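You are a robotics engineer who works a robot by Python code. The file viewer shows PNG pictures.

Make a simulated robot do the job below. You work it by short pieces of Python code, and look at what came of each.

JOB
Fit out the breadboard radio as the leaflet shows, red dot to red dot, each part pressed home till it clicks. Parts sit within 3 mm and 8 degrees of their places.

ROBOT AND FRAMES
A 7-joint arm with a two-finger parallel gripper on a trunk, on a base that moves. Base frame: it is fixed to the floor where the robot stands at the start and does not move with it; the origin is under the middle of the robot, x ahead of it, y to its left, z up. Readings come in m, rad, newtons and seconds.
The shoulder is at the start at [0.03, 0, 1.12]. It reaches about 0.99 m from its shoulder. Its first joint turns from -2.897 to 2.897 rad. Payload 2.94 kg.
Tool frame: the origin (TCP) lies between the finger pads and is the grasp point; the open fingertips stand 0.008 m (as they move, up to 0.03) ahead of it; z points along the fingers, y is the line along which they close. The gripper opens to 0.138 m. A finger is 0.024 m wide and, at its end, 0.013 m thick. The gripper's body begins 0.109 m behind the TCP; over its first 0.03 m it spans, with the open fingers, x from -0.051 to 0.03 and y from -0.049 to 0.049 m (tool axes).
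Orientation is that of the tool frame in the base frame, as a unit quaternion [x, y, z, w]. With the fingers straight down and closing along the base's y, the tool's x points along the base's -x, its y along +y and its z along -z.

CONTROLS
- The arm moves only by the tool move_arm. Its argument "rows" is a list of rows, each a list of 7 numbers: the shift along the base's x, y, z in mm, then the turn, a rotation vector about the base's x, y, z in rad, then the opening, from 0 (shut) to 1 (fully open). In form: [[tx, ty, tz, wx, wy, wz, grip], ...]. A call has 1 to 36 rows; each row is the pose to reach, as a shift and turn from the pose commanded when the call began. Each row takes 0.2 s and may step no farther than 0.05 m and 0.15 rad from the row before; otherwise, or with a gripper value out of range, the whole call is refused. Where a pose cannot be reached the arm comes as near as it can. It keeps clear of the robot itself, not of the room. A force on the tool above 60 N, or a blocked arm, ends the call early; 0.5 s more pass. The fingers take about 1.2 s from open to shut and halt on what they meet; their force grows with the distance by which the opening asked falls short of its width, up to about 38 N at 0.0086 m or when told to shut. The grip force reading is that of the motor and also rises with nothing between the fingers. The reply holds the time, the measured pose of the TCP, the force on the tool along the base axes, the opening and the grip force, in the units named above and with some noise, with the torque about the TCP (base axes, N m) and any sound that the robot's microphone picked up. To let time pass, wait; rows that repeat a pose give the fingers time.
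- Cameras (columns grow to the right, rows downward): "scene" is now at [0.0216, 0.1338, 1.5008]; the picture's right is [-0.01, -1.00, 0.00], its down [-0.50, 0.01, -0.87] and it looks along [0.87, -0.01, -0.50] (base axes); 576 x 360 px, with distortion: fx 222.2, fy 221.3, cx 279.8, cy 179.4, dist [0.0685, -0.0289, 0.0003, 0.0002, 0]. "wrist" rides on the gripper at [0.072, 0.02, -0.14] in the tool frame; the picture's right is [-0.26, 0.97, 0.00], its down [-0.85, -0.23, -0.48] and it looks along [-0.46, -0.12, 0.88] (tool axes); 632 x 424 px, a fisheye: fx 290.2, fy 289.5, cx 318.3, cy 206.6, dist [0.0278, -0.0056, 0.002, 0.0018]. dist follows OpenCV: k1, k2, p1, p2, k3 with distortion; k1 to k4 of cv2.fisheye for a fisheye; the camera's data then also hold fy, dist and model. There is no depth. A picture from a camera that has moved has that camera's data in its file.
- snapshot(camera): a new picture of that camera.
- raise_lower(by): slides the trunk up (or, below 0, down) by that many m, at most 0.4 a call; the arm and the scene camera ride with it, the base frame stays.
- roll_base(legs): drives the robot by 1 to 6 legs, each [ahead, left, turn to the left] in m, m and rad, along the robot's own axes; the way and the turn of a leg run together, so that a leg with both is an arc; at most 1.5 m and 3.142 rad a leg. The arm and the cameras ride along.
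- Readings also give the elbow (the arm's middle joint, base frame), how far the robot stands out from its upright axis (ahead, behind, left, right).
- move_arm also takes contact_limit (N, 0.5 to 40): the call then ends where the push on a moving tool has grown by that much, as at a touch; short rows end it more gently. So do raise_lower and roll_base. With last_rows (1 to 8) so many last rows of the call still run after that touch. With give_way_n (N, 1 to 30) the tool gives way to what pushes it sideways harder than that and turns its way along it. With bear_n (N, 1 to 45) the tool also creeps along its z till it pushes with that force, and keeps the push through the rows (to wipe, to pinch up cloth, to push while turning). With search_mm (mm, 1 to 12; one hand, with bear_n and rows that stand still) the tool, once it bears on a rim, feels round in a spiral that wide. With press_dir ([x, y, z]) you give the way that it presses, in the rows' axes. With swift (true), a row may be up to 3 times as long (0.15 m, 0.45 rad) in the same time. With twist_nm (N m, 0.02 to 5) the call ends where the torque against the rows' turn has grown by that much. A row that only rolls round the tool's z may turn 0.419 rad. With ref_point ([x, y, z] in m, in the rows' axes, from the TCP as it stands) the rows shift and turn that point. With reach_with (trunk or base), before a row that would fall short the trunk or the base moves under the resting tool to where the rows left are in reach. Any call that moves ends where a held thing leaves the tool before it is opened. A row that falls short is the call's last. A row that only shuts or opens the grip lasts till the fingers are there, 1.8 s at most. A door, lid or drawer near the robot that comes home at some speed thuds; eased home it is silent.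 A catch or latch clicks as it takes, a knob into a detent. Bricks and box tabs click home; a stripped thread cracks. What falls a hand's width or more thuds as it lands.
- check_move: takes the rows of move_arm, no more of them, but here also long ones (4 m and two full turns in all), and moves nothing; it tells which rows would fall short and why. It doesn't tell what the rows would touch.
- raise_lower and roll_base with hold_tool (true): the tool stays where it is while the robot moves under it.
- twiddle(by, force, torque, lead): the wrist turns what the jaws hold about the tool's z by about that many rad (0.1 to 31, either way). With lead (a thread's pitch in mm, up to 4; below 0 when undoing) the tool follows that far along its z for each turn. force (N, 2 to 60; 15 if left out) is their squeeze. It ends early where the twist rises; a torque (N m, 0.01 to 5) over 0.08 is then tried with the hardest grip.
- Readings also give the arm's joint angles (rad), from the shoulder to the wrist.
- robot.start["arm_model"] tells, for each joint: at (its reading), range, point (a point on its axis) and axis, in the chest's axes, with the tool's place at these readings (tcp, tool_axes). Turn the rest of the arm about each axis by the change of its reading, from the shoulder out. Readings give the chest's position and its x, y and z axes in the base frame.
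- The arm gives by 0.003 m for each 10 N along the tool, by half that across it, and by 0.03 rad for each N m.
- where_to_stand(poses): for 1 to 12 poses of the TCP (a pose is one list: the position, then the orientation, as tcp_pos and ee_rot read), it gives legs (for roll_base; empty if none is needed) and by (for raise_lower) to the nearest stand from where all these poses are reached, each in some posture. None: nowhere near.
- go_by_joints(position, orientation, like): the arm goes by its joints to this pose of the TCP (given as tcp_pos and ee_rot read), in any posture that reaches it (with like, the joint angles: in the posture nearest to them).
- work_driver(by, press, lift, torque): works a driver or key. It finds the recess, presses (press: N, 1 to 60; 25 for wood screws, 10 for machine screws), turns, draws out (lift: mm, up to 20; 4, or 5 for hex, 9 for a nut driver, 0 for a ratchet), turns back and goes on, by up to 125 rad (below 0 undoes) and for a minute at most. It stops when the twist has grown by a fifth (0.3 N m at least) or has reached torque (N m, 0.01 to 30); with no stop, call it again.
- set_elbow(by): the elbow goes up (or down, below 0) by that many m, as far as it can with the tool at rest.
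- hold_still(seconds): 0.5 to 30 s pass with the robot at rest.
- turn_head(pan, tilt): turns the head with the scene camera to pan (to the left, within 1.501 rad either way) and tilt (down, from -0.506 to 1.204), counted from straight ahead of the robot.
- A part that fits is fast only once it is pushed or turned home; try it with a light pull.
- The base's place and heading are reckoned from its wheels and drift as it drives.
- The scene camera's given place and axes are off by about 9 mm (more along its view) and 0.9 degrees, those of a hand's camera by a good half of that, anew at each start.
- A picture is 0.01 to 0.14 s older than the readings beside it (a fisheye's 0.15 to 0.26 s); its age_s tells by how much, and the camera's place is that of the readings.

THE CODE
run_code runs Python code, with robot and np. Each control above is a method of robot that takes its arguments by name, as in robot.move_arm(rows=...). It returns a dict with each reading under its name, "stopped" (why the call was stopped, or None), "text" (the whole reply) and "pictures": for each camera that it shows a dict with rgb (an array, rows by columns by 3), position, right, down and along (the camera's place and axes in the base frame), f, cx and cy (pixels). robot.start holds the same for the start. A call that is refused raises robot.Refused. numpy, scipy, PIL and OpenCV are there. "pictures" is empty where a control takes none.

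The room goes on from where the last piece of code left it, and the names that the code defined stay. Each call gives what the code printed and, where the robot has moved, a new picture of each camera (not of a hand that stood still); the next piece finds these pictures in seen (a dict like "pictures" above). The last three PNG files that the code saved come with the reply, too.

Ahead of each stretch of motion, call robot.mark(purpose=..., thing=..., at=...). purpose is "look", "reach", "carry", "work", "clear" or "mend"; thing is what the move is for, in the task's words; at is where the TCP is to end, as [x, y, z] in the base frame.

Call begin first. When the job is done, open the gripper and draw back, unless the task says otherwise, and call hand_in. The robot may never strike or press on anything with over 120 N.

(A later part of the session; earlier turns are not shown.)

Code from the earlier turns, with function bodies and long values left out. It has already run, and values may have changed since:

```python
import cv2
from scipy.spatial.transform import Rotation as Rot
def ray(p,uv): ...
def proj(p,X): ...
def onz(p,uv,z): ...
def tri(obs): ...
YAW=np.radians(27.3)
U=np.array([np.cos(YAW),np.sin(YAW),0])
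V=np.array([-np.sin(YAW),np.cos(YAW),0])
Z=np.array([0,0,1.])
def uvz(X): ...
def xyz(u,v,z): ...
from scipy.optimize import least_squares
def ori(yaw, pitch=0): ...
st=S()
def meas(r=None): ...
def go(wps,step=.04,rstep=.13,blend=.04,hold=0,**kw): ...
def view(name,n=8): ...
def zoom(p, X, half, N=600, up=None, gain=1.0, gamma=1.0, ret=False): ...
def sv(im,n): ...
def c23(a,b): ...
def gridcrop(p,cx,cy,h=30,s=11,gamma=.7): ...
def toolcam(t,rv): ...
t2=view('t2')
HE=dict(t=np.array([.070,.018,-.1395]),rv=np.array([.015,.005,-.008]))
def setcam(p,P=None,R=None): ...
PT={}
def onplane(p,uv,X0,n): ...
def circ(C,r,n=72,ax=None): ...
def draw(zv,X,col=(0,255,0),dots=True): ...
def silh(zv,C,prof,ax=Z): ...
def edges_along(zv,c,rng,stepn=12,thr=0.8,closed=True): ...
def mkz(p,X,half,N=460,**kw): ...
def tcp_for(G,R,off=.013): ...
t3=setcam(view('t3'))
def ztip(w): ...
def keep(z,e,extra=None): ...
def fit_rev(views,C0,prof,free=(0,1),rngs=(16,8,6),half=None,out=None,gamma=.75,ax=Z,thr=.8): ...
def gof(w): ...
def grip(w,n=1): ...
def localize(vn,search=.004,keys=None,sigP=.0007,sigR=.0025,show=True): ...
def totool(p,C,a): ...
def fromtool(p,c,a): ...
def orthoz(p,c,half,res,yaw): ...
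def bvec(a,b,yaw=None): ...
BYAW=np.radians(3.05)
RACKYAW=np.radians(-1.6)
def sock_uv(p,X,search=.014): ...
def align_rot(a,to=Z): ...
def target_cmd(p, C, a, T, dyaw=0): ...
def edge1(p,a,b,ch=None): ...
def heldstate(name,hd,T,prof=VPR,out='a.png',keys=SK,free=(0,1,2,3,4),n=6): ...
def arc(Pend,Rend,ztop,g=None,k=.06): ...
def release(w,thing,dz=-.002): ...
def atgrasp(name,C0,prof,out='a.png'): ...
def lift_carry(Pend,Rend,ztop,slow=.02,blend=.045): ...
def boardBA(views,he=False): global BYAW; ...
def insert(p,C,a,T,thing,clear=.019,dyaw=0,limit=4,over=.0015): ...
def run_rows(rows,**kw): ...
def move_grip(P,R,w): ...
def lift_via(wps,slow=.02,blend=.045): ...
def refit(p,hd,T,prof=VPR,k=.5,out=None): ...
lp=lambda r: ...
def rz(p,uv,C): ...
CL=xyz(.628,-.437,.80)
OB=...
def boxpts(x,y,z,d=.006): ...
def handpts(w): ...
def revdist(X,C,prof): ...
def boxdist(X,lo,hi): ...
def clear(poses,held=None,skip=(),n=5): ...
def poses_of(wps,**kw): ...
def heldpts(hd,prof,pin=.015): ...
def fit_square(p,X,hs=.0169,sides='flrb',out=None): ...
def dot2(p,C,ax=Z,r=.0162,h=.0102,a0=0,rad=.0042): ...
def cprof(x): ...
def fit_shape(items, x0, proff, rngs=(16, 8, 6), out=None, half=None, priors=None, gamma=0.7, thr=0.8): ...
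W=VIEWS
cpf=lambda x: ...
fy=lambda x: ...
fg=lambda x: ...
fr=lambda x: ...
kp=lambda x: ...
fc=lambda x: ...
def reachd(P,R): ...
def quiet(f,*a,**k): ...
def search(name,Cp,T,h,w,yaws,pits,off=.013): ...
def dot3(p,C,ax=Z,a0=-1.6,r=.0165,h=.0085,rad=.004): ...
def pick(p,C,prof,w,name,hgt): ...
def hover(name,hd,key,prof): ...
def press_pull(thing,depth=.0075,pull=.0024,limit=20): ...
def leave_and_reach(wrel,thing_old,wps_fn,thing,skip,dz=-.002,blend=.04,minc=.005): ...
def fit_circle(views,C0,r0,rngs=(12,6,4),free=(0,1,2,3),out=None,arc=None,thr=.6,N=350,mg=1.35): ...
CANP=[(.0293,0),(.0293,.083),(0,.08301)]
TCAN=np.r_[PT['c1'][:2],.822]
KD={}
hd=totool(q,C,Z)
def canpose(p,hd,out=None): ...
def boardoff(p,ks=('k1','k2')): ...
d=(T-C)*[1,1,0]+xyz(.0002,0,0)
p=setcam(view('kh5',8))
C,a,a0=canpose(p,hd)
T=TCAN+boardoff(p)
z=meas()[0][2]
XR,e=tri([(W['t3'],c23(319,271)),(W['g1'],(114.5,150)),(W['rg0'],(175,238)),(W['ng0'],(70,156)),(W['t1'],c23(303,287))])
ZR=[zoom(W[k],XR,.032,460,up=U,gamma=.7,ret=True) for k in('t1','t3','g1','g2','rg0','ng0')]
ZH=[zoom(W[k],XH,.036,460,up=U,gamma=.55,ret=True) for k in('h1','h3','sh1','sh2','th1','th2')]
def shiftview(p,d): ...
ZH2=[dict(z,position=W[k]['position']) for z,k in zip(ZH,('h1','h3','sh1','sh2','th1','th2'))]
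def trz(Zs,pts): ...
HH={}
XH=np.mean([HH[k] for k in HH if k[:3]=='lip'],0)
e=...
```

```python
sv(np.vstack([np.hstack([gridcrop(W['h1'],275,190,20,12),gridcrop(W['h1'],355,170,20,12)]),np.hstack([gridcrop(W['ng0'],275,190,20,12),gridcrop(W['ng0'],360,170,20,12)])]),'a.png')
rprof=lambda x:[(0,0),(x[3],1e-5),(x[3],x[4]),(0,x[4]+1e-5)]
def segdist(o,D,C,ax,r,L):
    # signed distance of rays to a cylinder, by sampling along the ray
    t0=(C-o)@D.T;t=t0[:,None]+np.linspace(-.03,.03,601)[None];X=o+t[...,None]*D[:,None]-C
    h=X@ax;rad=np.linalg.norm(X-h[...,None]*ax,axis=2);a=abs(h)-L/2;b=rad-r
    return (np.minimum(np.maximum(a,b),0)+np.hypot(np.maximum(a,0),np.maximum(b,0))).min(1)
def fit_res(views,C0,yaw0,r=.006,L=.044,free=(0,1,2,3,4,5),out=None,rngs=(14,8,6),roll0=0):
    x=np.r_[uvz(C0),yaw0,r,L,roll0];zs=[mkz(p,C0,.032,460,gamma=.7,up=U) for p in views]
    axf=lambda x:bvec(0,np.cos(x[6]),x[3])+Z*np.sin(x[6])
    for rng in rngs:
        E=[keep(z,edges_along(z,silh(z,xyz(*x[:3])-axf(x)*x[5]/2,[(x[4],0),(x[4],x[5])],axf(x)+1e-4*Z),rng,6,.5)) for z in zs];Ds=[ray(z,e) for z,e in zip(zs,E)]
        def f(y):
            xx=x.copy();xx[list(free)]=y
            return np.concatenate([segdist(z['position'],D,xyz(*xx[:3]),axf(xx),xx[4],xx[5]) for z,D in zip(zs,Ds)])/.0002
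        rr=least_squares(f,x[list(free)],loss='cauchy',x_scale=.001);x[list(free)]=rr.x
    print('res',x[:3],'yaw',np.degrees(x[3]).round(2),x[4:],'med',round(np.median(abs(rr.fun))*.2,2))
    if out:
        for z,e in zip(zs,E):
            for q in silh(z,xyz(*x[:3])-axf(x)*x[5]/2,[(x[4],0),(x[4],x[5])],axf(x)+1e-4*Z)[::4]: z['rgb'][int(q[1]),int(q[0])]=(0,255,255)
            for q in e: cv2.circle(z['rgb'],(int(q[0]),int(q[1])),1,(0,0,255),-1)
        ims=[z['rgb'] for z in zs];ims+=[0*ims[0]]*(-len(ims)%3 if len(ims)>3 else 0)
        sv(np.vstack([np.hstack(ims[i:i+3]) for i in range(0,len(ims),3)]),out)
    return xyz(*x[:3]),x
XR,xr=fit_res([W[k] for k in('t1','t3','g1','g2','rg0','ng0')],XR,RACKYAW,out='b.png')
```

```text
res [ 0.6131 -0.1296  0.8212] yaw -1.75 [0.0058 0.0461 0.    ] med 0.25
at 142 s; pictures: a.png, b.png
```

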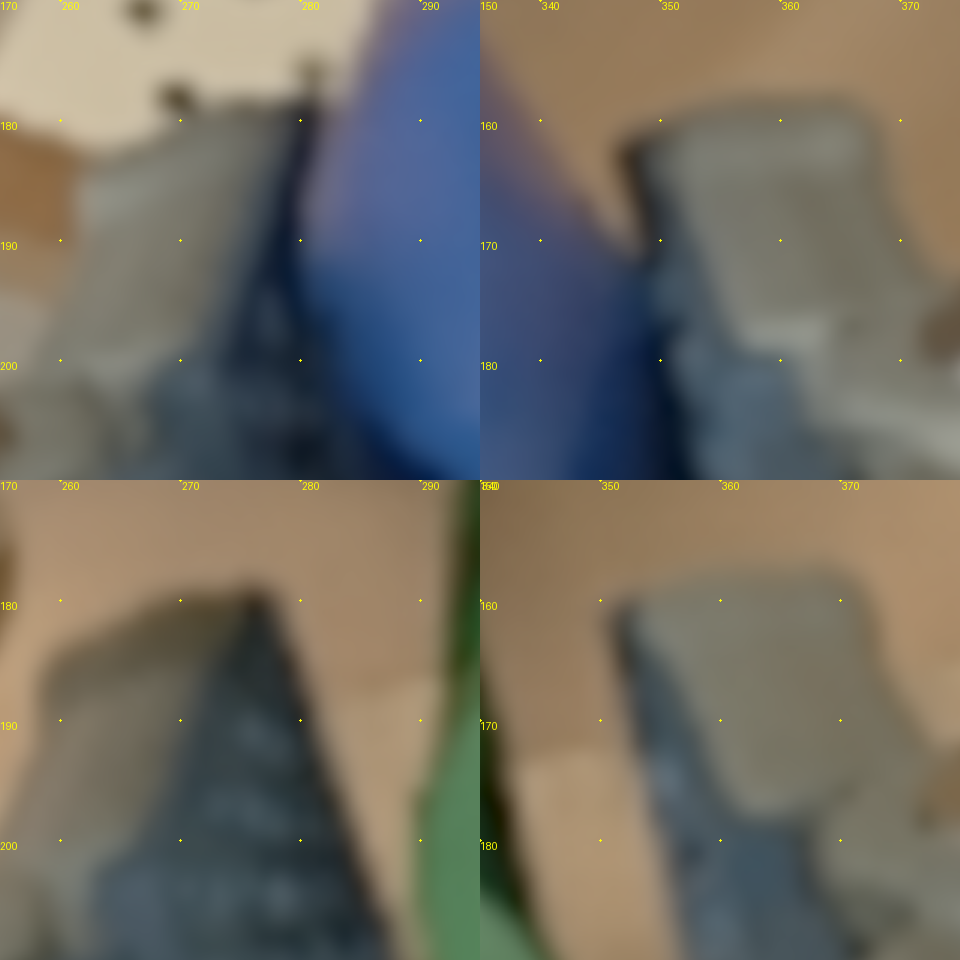

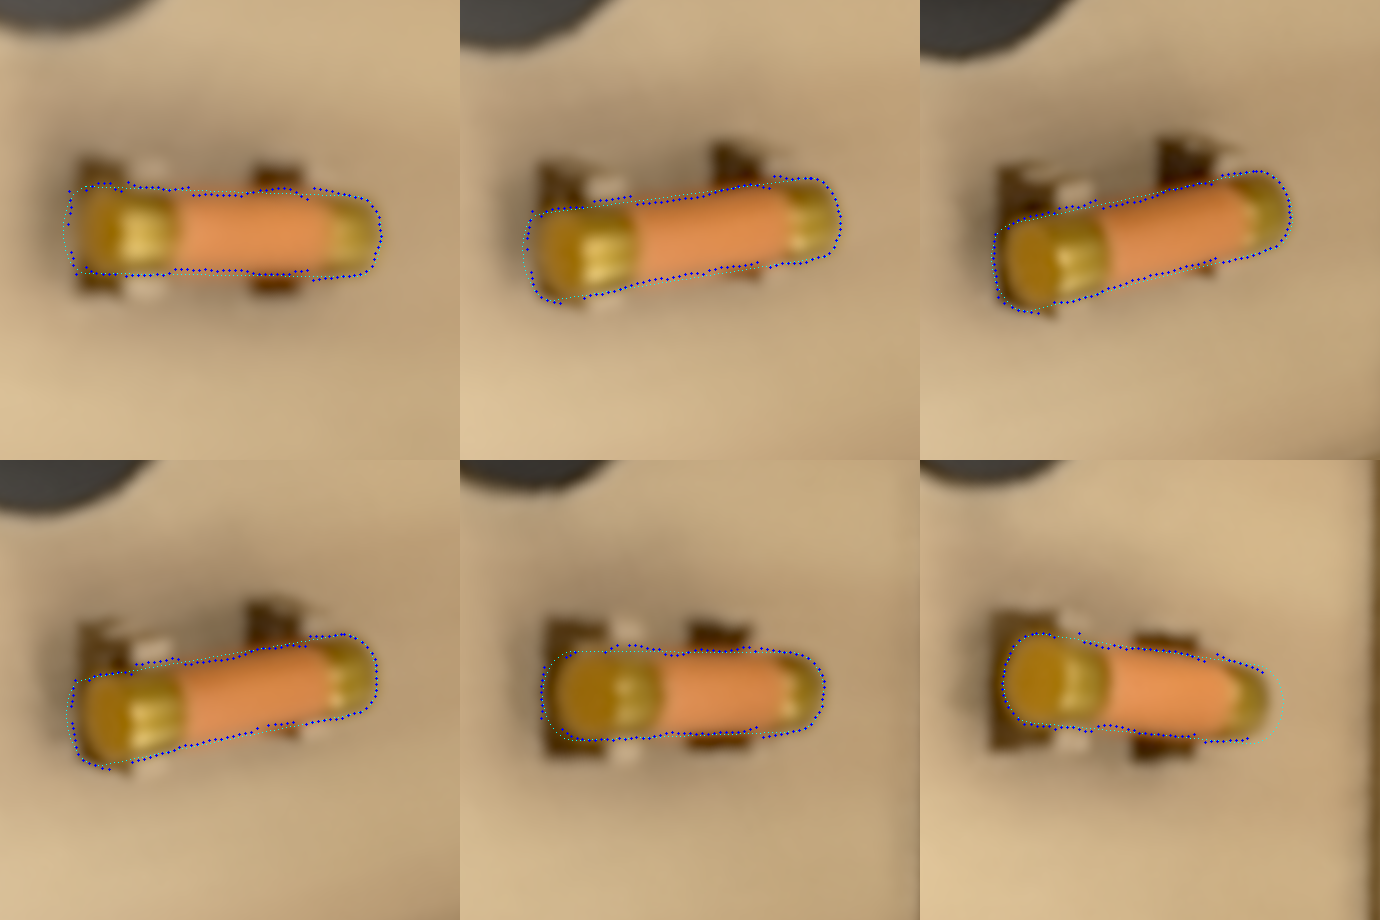

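```python
tc=toolcam(HE['t'],HE['rv'])
for uv in[(282,178),(346,162),(277.7,178.3),(350.3,160.5),(268.2,181.2),(360.8,158)]: print(onplane(tc,uv,np.array([.012,0,0]),np.array([1.,0,0])))
XR=xyz(.6132,-.1312,.8205)
def two(x,i=3): return [(x[i],0),(x[i],x[i+1]),(x[i+2],x[i+1]+1e-5),(x[i+2],x[i+3]),(0,x[i+3]+1e-5)]
fc=lambda x:xyz(*x[:3])
b2=onz(t3,c23(445,252),.810);b1=onz(t2,c23(487,251),.810);print(uvz(b1),uvz(b2))
xb=fit_shape([(W[k],fc) for k in('t1','t2','t3','g1','g2','ng0')],np.r_[uvz(b2)[:2],.807,.024,.004,.012,.022],two,out='a.png',rngs=(14,8,6),priors=lambda x:[(x[2]-.807)/.0001])
CB2=fc(xb);BKP=two(xb)
CB1,_=fit_rev([W[k] for k in('t1','t2','ng0','kg0')],np.r_[b1[:2],CB2[2]],BKP,(0,1))
xc=fit_shape([(W[k],fc) for k in('t1','t3','g1','g2')],[.685,-.043,.807,.0135,.004,.011,.024],two,out='b.png',rngs=(14,8,6),priors=lambda x:[(x[2]-.807)/.0001],thr=.4)
CK=fc(xc);CKP=two(xc)
```

```text
[ 0.012  -0.0201  0.0256]
[0.012  0.02   0.0261]
[ 0.012  -0.0231  0.027 ]
[0.012  0.0228 0.0269]
[ 0.012  -0.0292  0.0262]
[0.012  0.0293 0.027 ]
[ 0.7548 -0.1643  0.81  ] [ 0.6658 -0.1065  0.81  ]
[ 0.6657 -0.1074  0.8079  0.0257  0.0048  0.0155  0.0216] med 0.17199430362794046
fit [ 0.7553 -0.1649  0.8079] tilt deg [0. 0.] med mm 0.39 n 338
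[ 0.6849 -0.0426  0.807   0.0119  0.0075  0.0132  0.0271] med 0.254306964441774
at 142 s; pictures: a.png, b.png
```

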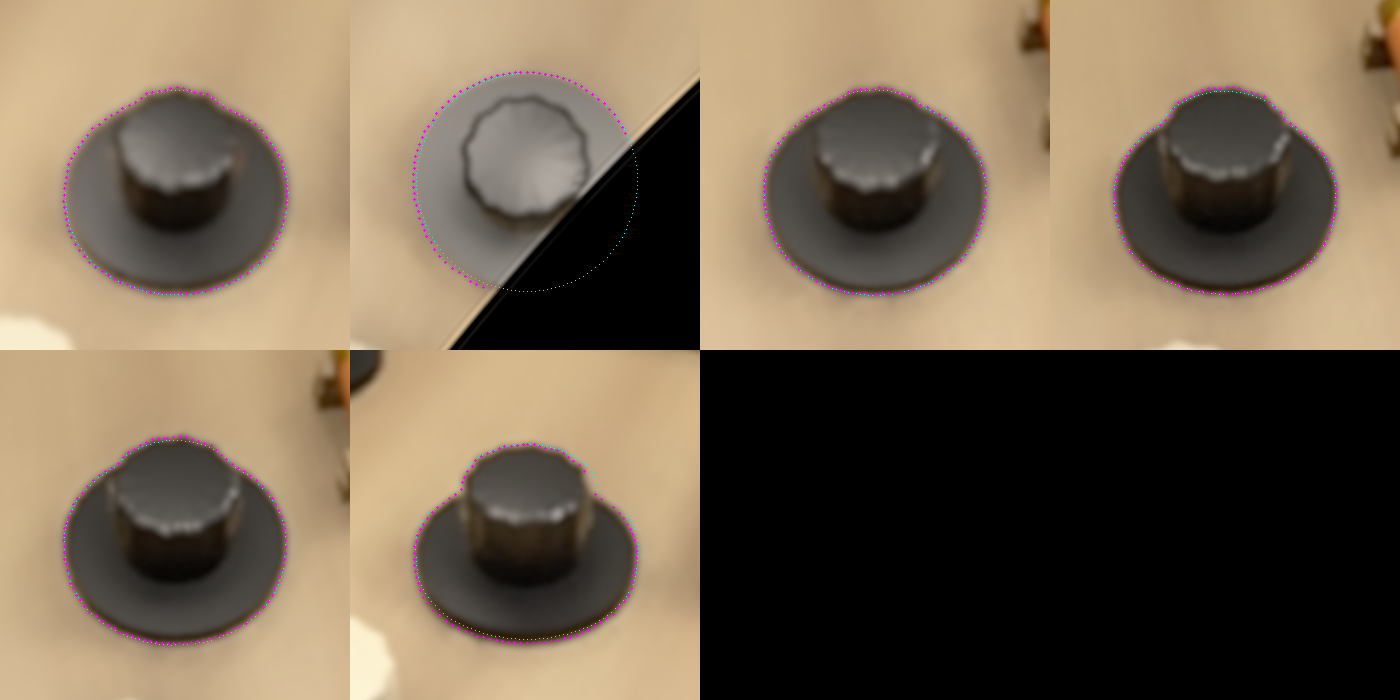

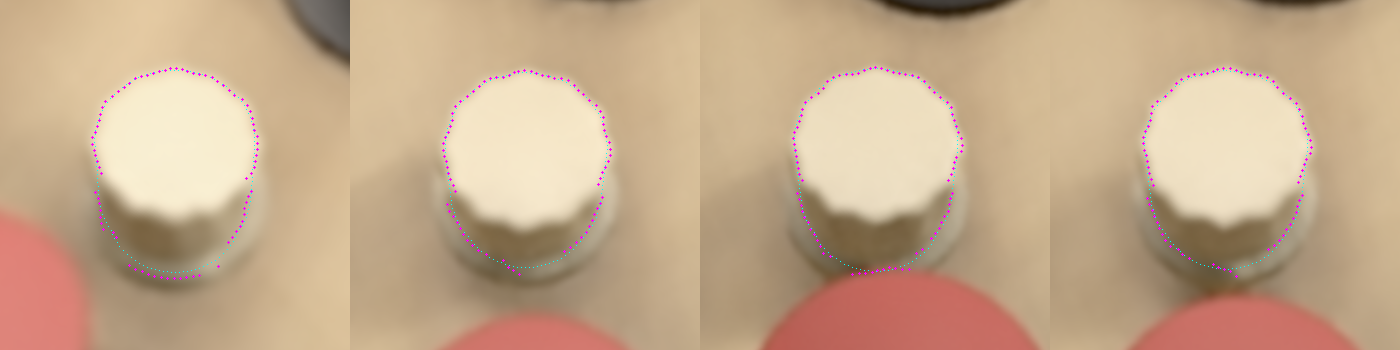

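```python
del OB['can'];OB['c1']=(TCAN,CANP)
BKO=[(.026,0),(.026,.005),(.014,.006),(.014,.026),(0,.026)];CKO=[(.016,0),(.016,.005),(.0135,.006),(.0135,.027),(0,.027)]
OB['b1']=(CB1,BKO);OB['b2']=(CB2,BKO);OB['ck']=(CK,CKO)
for k in KD: OB[k]=(np.r_[KD[k][:2],.822],[(.027,0),(.027,.014),(.003,.0141),(.003,.026),(0,.026)])
PITr=np.radians(6);RGr=ori(RACKYAW,PITr);RPr=ori(BYAW,PITr)
PG=tcp_for(XR,RGr,.024)
TR=np.r_[XH[:2],.8412];Pp=tcp_for(TR,RPr,.024)
clear([(Pp+Z*z,RPr,.054) for z in(0,.02,.05,.08,.11)],skip=('board',));print(reachd(Pp,RPr),reachd(PG,RGr))
if leave_and_reach(.071,'can',lambda:[(np.r_[st.P[:2],.97],st.R,st.g),(xyz(.77,-.22,.965),None,None),(np.r_[PG[:2],.93],RGr,gof(.056)),(PG+Z*.002,RGr,None)],'resistor',('tray','c1')):
    p=setcam(view('eg0',8));localize('eg0');X,x=fit_res([p],XR,RACKYAW,L=.042,free=(0,1,3,4,5),out='a.png');print(totool(p,X,bvec(0,1,x[3])))
```

```text
clear: c3 13mm(finger,1), k3 38mm(finger,0), lamp 44mm(cam,0), s4 44mm(finger,3), s3 47mm(finger,2)
0.6634167181699199 0.43161071662584716
clear: b2 15mm(finger,29), c2 15mm(finger,0), s1 17mm(finger,1), k1 56mm(finger,0), ck 60mm(finger,29)
t 142.7 stop None | uvz [ 0.8347 -0.3283  0.9059] err mm [ 0.9 -0.  -1.9] rot err [ 0.     0.002 -0.002] | F [-0.4, -0.2, -0.3] T [-0.02, 0.0, 0.03] w 0.0706 gf 0.1
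   q [0.164, 0.998, 0.297, 1.365, -0.529, 0.719, 0.976] elbow [ 0.5179 -0.355   1.386 ] chest [ 0.1732 -0.3084  1.2192]
   >> mean force: [0.42, -0.53, 0.01]
   >> joints allow a turn about the tool's z of: [2.967, -4.363]
t 145.5 stop None | uvz [ 0.6124 -0.1291  0.8445] err mm [ 1.7  2.  -1.9] rot err [-0.003 -0.003 -0.004] | F [-0.1, -0.3, -0.8] T [0.0, 0.0, 0.01] w 0.0551 gf 0.1
   q [-0.274, 0.836, 0.204, 2.03, -0.812, 0.272, 1.21] elbow [ 0.4812 -0.226   1.4348] chest [ 0.1733 -0.3083  1.2192]
   >> joints allow a turn about the tool's z of: [3.491, -4.538]
known matched 5
eg0 n 5 d [-0.0003  0.0002  0.0006  0.0035 -0.0008  0.0018] res 0.16 pose-cmd [ 0.0009  0.0012 -0.0012]
res [ 0.6144 -0.1301  0.8205] yaw -1.69 [0.0055 0.0427 0.    ] med 0.14
(array([-0.0002, -0.0001,  0.0248]), array([0.001 , 1.    , 0.0009]))
at 146 s; pictures: scene, wrist, a.png
```

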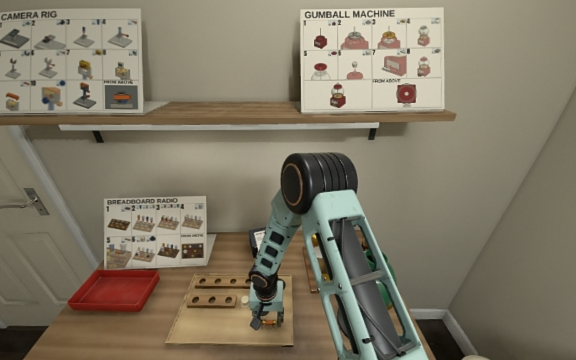

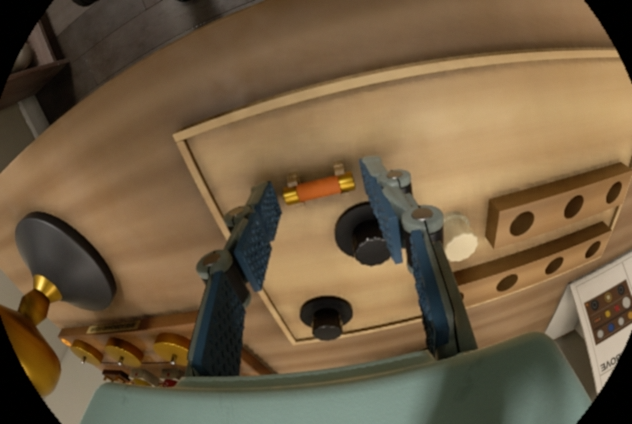

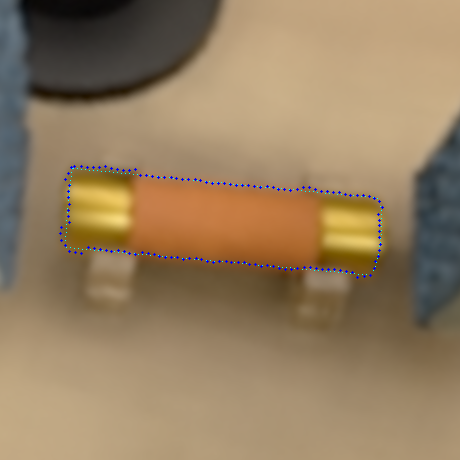

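```python
r=grip(.0355)
q=setcam(view('eg1',8));localize('eg1');X,x=fit_res([q],X,RACKYAW,r=.0055,L=.0427,free=(0,1,3,4),out='a.png',rngs=(10,6));print(totool(q,X,bvec(0,1,x[3])))
fit_res([W[k] for k in('t1','t3','g1','g2','rg0','ng0','eg0','eg0')],XR,RACKYAW,r=.0056,L=.0425,free=(0,1,2,3),rngs=(10,6))
```

```text
t 146.6 stop None | uvz [ 0.6124 -0.1293  0.8449] err mm [ 1.7  1.8 -1.5] rot err [-0.001 -0.002 -0.004] | F [-0.1, 0.2, -0.5] T [0.03, 0.02, -0.01] w 0.044 gf 37.1
   q [-0.274, 0.834, 0.204, 2.03, -0.81, 0.271, 1.21] elbow [ 0.4806 -0.2262  1.4406] chest [ 0.1732 -0.3084  1.2192]
   >> mean force: [0.23, -0.01, -0.2]
   >> joints allow a turn about the tool's z of: [3.491, -4.538]
known matched 5
eg1 n 5 d [-0.0001 -0.0001 -0.0002 -0.0008  0.0002  0.0004] res 0.14 pose-cmd [ 0.0009  0.0008 -0.0018]
res [ 0.6148 -0.1277  0.8205] yaw -1.42 [0.0056 0.0427 0.    ] med 0.09
(array([-0.0006,  0.0027,  0.0243]), array([ 0.0069,  1.    , -0.002 ]))
res [ 0.6134 -0.1299  0.8224] yaw -2.03 [0.0056 0.0425 0.    ] med 0.33
at 147 s; pictures: scene, wrist, a.png
```

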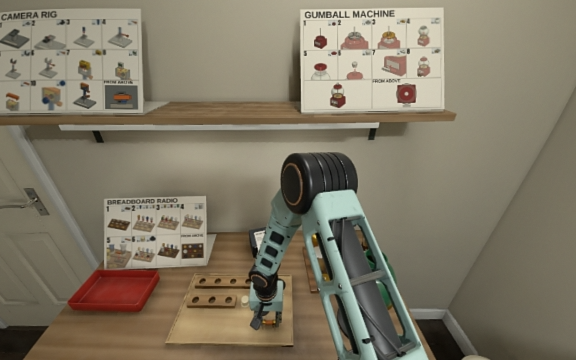

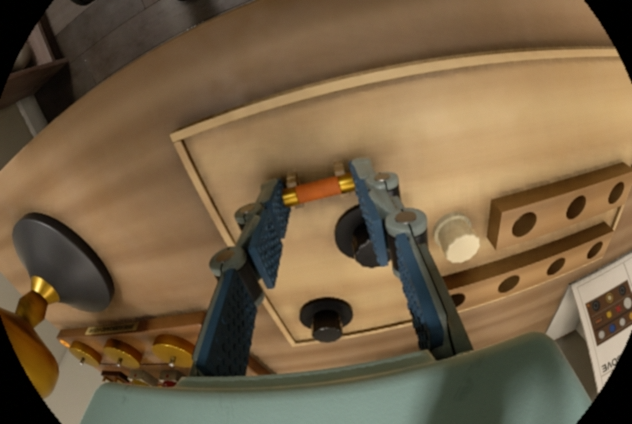

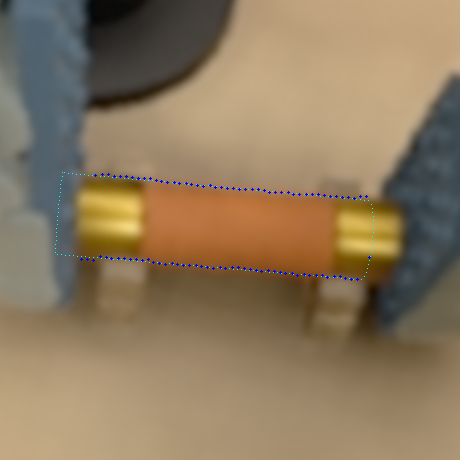

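```python
Xc=onz(q,proj(q,X-V*.0032),.8215);hd=totool(q,Xc,bvec(0,1,x[3]));print(hd)
Pt=TR-RPr.apply(hd[0])
wps=[(np.r_[st.P[:2],.93],st.R,None),(xyz(.83,-.25,.975),RPr,None),(np.r_[Pt[:2],.975],RPr,None),(Pt+Z*.022,RPr,None)]
d=clear(poses_of(wps,blend=.04),skip=('tray',))
if d>.008:
    robot.mark(purpose='carry',thing='resistor',at=list(map(float,Pt)))
    r=lift_via(wps,blend=.04,slow=.012)
    p=setcam(view('eh1',8))
    X0,a0=fromtool(p,*hd)
    X,x=fit_res([p],X0,BYAW,r=.0056,L=.0427,free=(0,3),rngs=(8,6));print(uvz(X-X0)*1000)
    ze=zoom(p,TR,.04,900,up=U,gamma=.55,ret=True);draw(ze,[HH[k] for k in HH if k[:3] in('lip','hLF','hRF','hLB')]);draw(ze,[X0+a0*s for s in(-.0213,0,.0213)],(0,0,255));sv(ze,'a.png')
    print(boardoff(p,('k3',)))
```

```text
(array([-0.0002, -0.0004,  0.0232]), array([ 0.0069,  1.    , -0.002 ]))
clear: b2 19mm(finger,0), c3 22mm(finger,47), board 33mm(finger,47), c1 39mm(finger,22), s4 41mm(finger,43)
t 151.5 stop None | uvz [ 0.8433 -0.5506  0.8848] err mm [ 0.   0.  -1.5] rot err [-0.004 -0.004 -0.003] | F [-0.1, -0.4, -0.3] T [0.0, -0.01, 0.02] w 0.044 gf 37.2
   q [0.606, 1.257, 0.543, 0.963, -0.588, 0.953, -0.164] elbow [ 0.5017 -0.4968  1.3048] chest [ 0.1733 -0.308   1.2213]
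   >> joints allow a turn about the tool's z of: [3.665, -2.967]
res [ 0.8461 -0.5512  0.8624] yaw 4.77 [0.0056 0.0427 0.    ] med 0.12
[-0.4454  0.      0.    ]
board off [1.2452 0.5961 0.    ]
[0.0008 0.0011 0.    ]
at 152 s; pictures: scene, wrist, a.png
```

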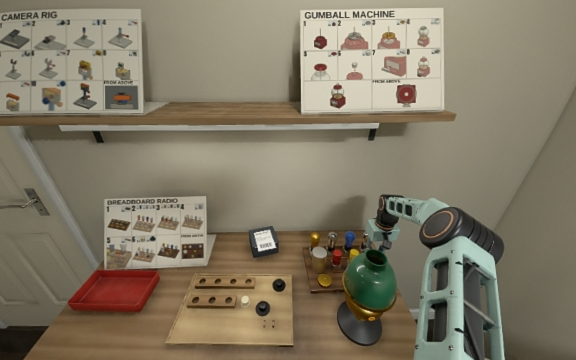

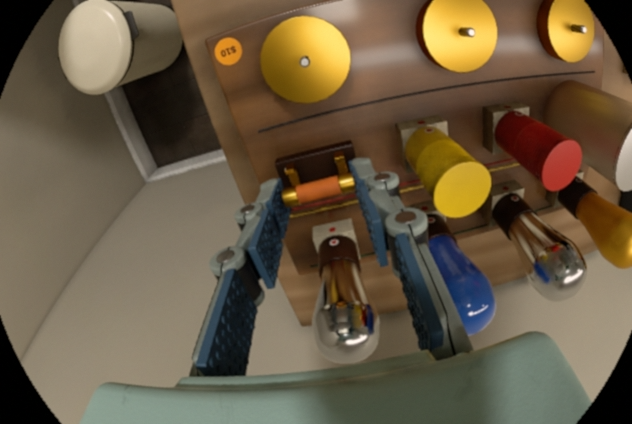

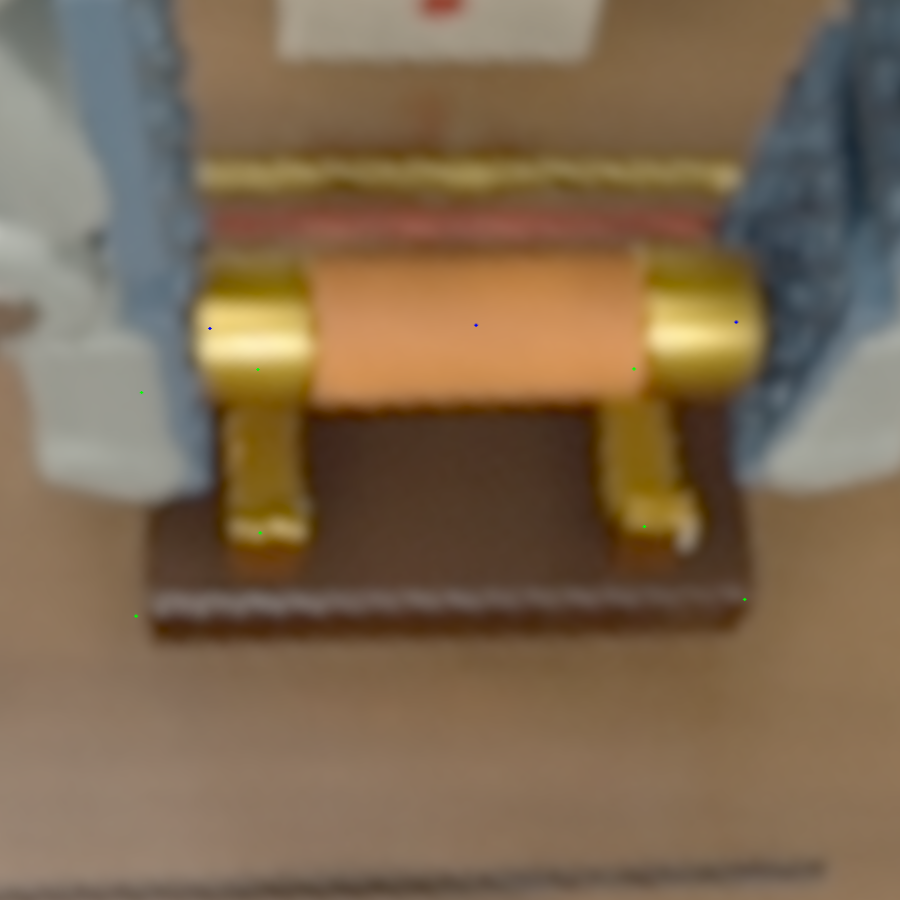

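```python
lf=onz(ze,(268,527),.8419);rf=onz(ze,(660,515),.8419)
d=(lf+rf-HH['lipLF']-HH['lipRF'])/2;print(uvz(d)*1000)
T=TR+d*[1,1,0];Cn=X0+xyz(-.0003,-.0003,0)
up=np.cross(bvec(1,0),a0);up/=np.linalg.norm(up);print(uvz(up),uvz(Cn-T)*1000)
if insert(p,Cn,up,T,'resistor',clear=.014,dyaw=np.radians(.4),over=.001): press_pull('resistor',pull=.0018)
p=setcam(view('eh2',8));X0,a0=fromtool(p,*hd);print(uvz(X0-T)*1000)
ze=zoom(p,TR,.04,900,up=U,gamma=.55,ret=True);sv(ze,'a.png')
```

```text
[ 0.8523 -1.0742 -0.0334]
[-0.0002  0.0043  1.    ] [-0.4684  0.4383 21.2049]
t 153.8 stop stopped in row 9: the force on the tool changed by as much as was asked; the commanded pose now lies on the row's line, as far along as the tool got | uvz [ 0.8453 -0.5517  0.8687] err mm [ 1.6 -0.5  0. ] rot err [ 0.001 -0.002 -0.006] | F [-0.3, -0.4, -1.0] T [-0.02, -0.03, -0.18] w 0.044 gf 37.5
   q [0.606, 1.292, 0.539, 0.939, -0.583, 0.939, -0.182] elbow [ 0.5033 -0.4986  1.2942] chest [ 0.1735 -0.3081  1.2212]
   >> joints allow a turn about the tool's z of: [3.665, -2.967]
   >> stopped in row 9: the force on the tool changed by as much as was asked; the commanded pose now lies on the row's line, as far along as the tool got
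height over seat mm 3.6
[ 0.6491 -0.2536  4.5509]
at 154 s; pictures: scene, wrist, a.png
```

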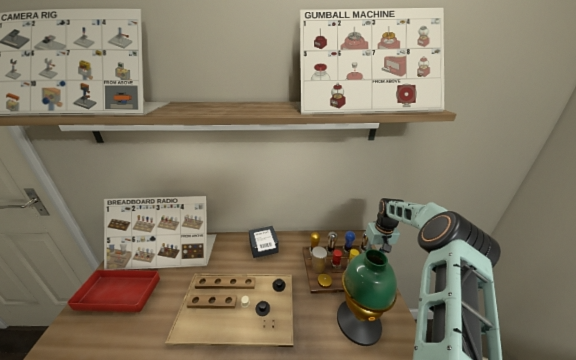

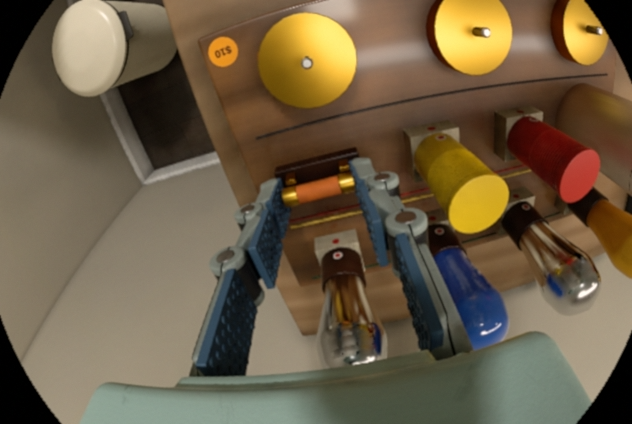

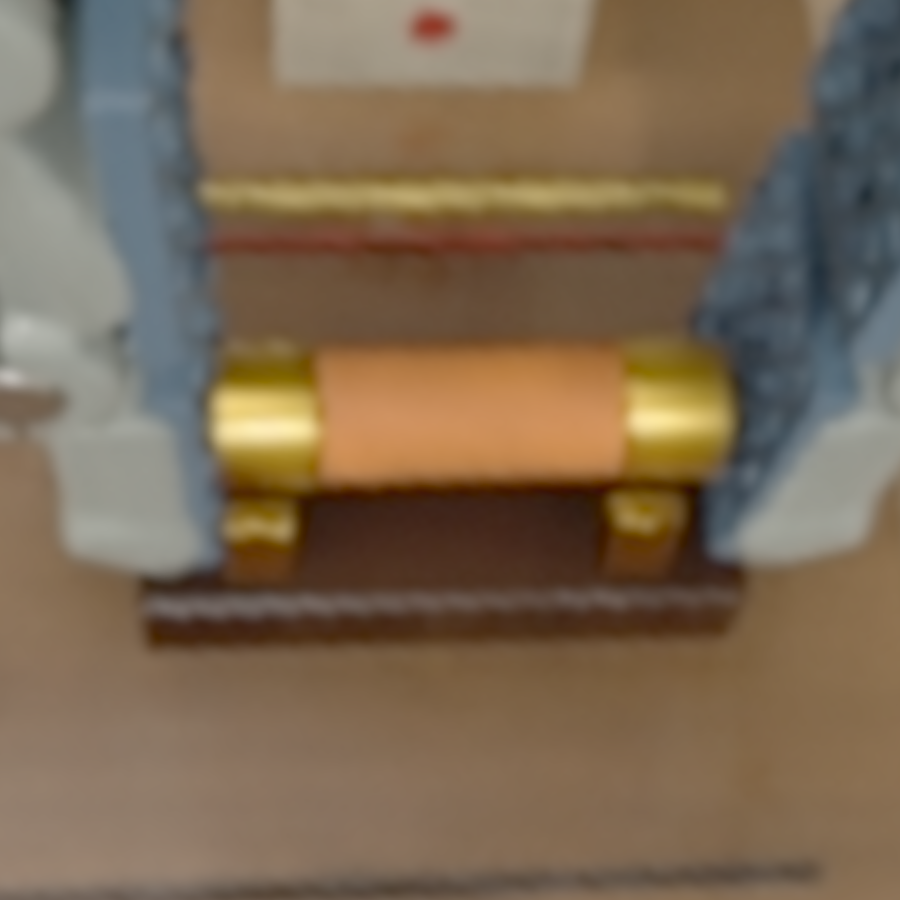

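```python
d=bvec(0,.0012);st.Pt=st.Pt+d
r=run_rows([[float(d[0]*1000),float(d[1]*1000),0.3,0,0,0,st.g]]*2)
p=setcam(view('eh3',8));X0,a0=fromtool(p,*hd);print(uvz(X0-T)*1000)
ze=zoom(p,TR,.04,900,up=U,gamma=.55,ret=True);sv(ze,'a.png')
```

```text
t 154.2 stop None | uvz [ 0.8453 -0.5515  0.8687] err mm [ 1.6 -1.6 -0.3] rot err [-0.001 -0.002 -0.006] | F [1.4, -2.8, -2.6] T [-0.05, -0.01, -0.2] w 0.044 gf 36.8
   q [0.604, 1.29, 0.538, 0.942, -0.583, 0.937, -0.178] elbow [ 0.5033 -0.4986  1.2942] chest [ 0.1735 -0.3083  1.2212]
   >> joints allow a turn about the tool's z of: [3.665, -2.967]
[0.7533 0.3307 4.7497]
at 154 s; pictures: scene, wrist, a.png
```

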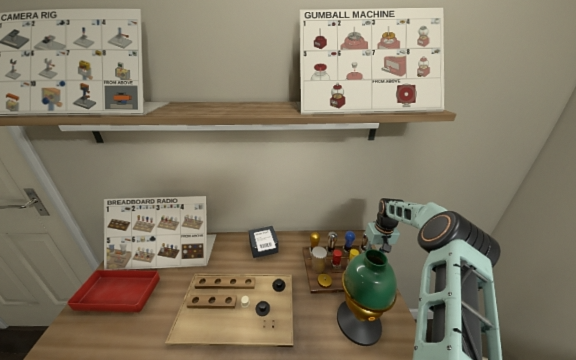

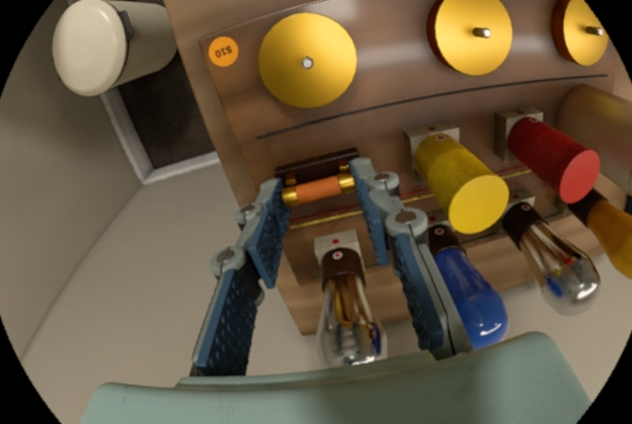

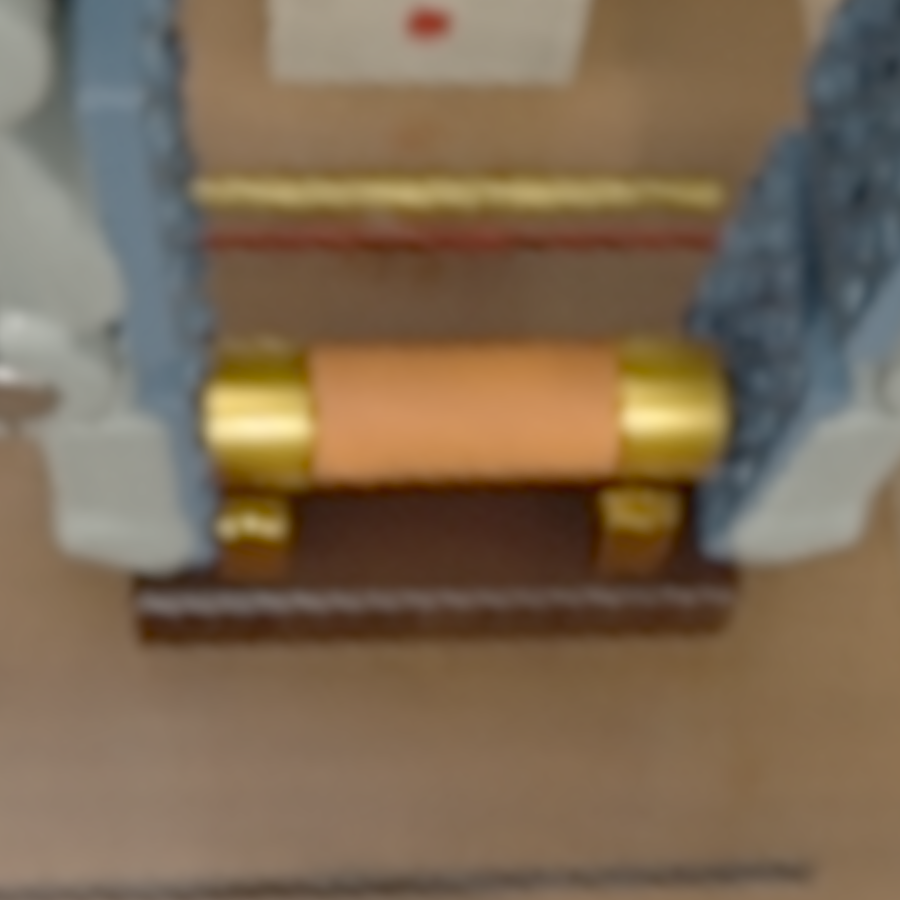

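```python
robot.mark(purpose='work',thing='resistor',at=list(map(float,st.Pt)))
Rn=Rot.from_rotvec([0,0,-.006])*st.R
P1=st.P-bvec(0,.0004)-Z*.0004
r=go([(P1,Rn,None),(P1-Z*.009,None,None)],step=.0012,blend=.0001,contact_limit=16)
p=setcam(view('eh4',8));X0,a0=fromtool(p,*hd);print(uvz(X0-T)*1000)
ze=zoom(p,TR,.04,900,up=U,gamma=.55,ret=True);sv(ze,'a.png')
```

```text
t 156.3 stop None | uvz [ 0.8443 -0.5493  0.8659] err mm [0.6 1.  6.3] rot err [-0.    -0.004 -0.002] | F [-2.1, -1.4, 5.9] T [-0.04, 0.03, -0.22] w 0.044 gf 36.9
   q [0.602, 1.299, 0.536, 0.937, -0.581, 0.932, -0.18] elbow [ 0.5059 -0.4957  1.2897] chest [ 0.1732 -0.3078  1.2208]
   >> joints allow a turn about the tool's z of: [3.665, -2.967]
   >> heard: snap
[ 0.3107  1.6387 -0.5937]
at 156 s; pictures: scene, wrist, a.png
```

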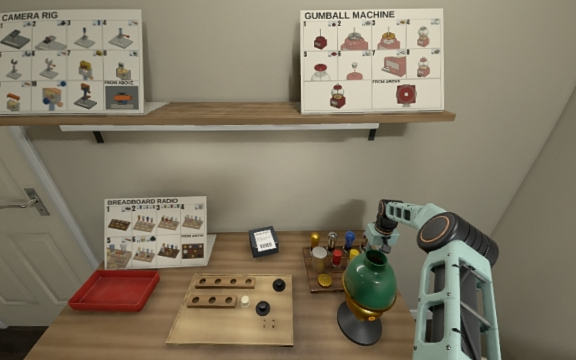

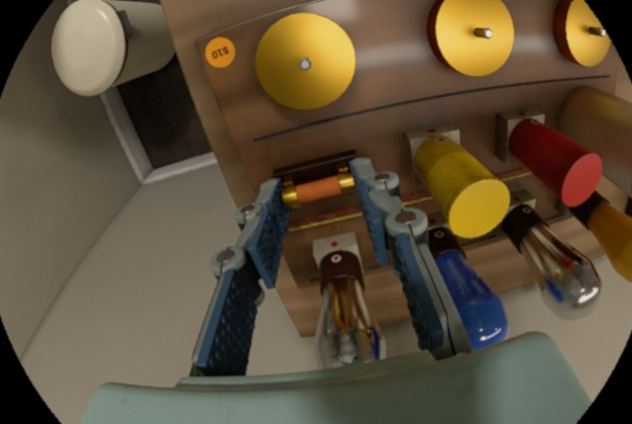

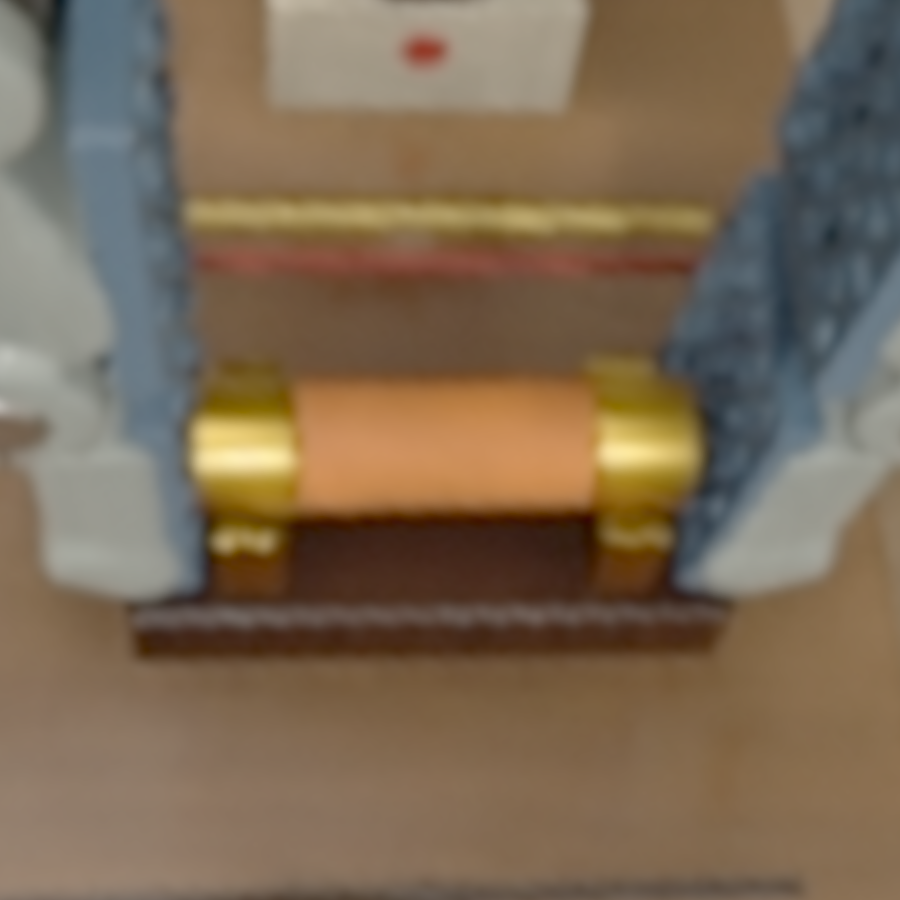

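```python
z=meas()[0][2]
r=go([(np.r_[st.P[:2],z-.0005],Rot.from_rotvec([0,0,-.005])*st.R,None)],step=.003,hold=2);print('rose',meas()[0][2]-z)
for k in('kh1','kh2','kh5','nh1','nh2'): shiftview(W[k],boardoff(W[k]))
ims=[]
for k in('kh1','kh2','rh1','t3'):
    zv=zoom(W[k],CL+Z*.17+U*.02,(.11,.11),480,ret=True,up=Z,gamma=.7)
    draw(zv,circ(CL+Z*.19,.076,90));draw(zv,circ(CL+Z*.179,.076,90),(0,0,255));draw(zv,circ(CL+Z*.122,.058,60),(255,0,0));ims.append(zv['rgb'])
sv(np.vstack([np.hstack(ims[:2]),np.hstack(ims[2:])]),'a.png')
fit_circle([W[k] for k in('t1','t2','t3','g1','g2','eg0')],CK+Z*.026,.0132)
sv(np.vstack([np.hstack([zoom(W[k],X_+Z*.012,.034,350,up=U+Z,gamma=.5) for k,X_ in row]) for row in[[('eg0',CK),('eg0',CB2),('eg0',CB1),('nh1',CB1)],[('nh2',CB1),('t2',CB1),('t2',CB2),('t3',CK)]]]),'b.png')
sv(np.hstack([np.clip(orthoz(W[k],X_,.02,.04/350,YAW+y_)/255,0,1)**.55*255 for k,X_,y_ in[('t3',CK+Z*.026,RACKYAW),('t2',CB2+Z*.024,RACKYAW),('nh2',CB1+Z*.024,RACKYAW),('eh2',np.r_[KD['k3'][:2],.847],BYAW)]]).astype(np.uint8),'c.png')
```

```text
t 157.4 stop None | uvz [ 0.8443 -0.5493  0.8658] err mm [0.6 1.  0.4] rot err [ 0.002 -0.004  0.001] | F [0.3, -0.8, -1.4] T [0.0, 0.0, -0.1] w 0.044 gf 37.3
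   q [0.602, 1.293, 0.534, 0.944, -0.581, 0.929, -0.176] elbow [ 0.5035 -0.4998  1.2897] chest [ 0.1736 -0.3088  1.221 ]
   >> mean force: [-0.19, -1.13, -2.31]
   >> joints allow a turn about the tool's z of: [3.665, -2.967]
rose -9.999999999998899e-05
board off [1.4128 0.0132 0.    ]
board off [1.7127 0.3037 0.    ]
board off [ 1.403  -0.6194  0.    ]
board off [1.6171 2.6773 0.    ]
board off [ 1.3111 -0.2024  0.    ]
circle [ 0.6848 -0.0426  0.8333  0.0135] med 0.18 375
at 157 s; pictures: scene, wrist, a.png, b.png, c.png
```

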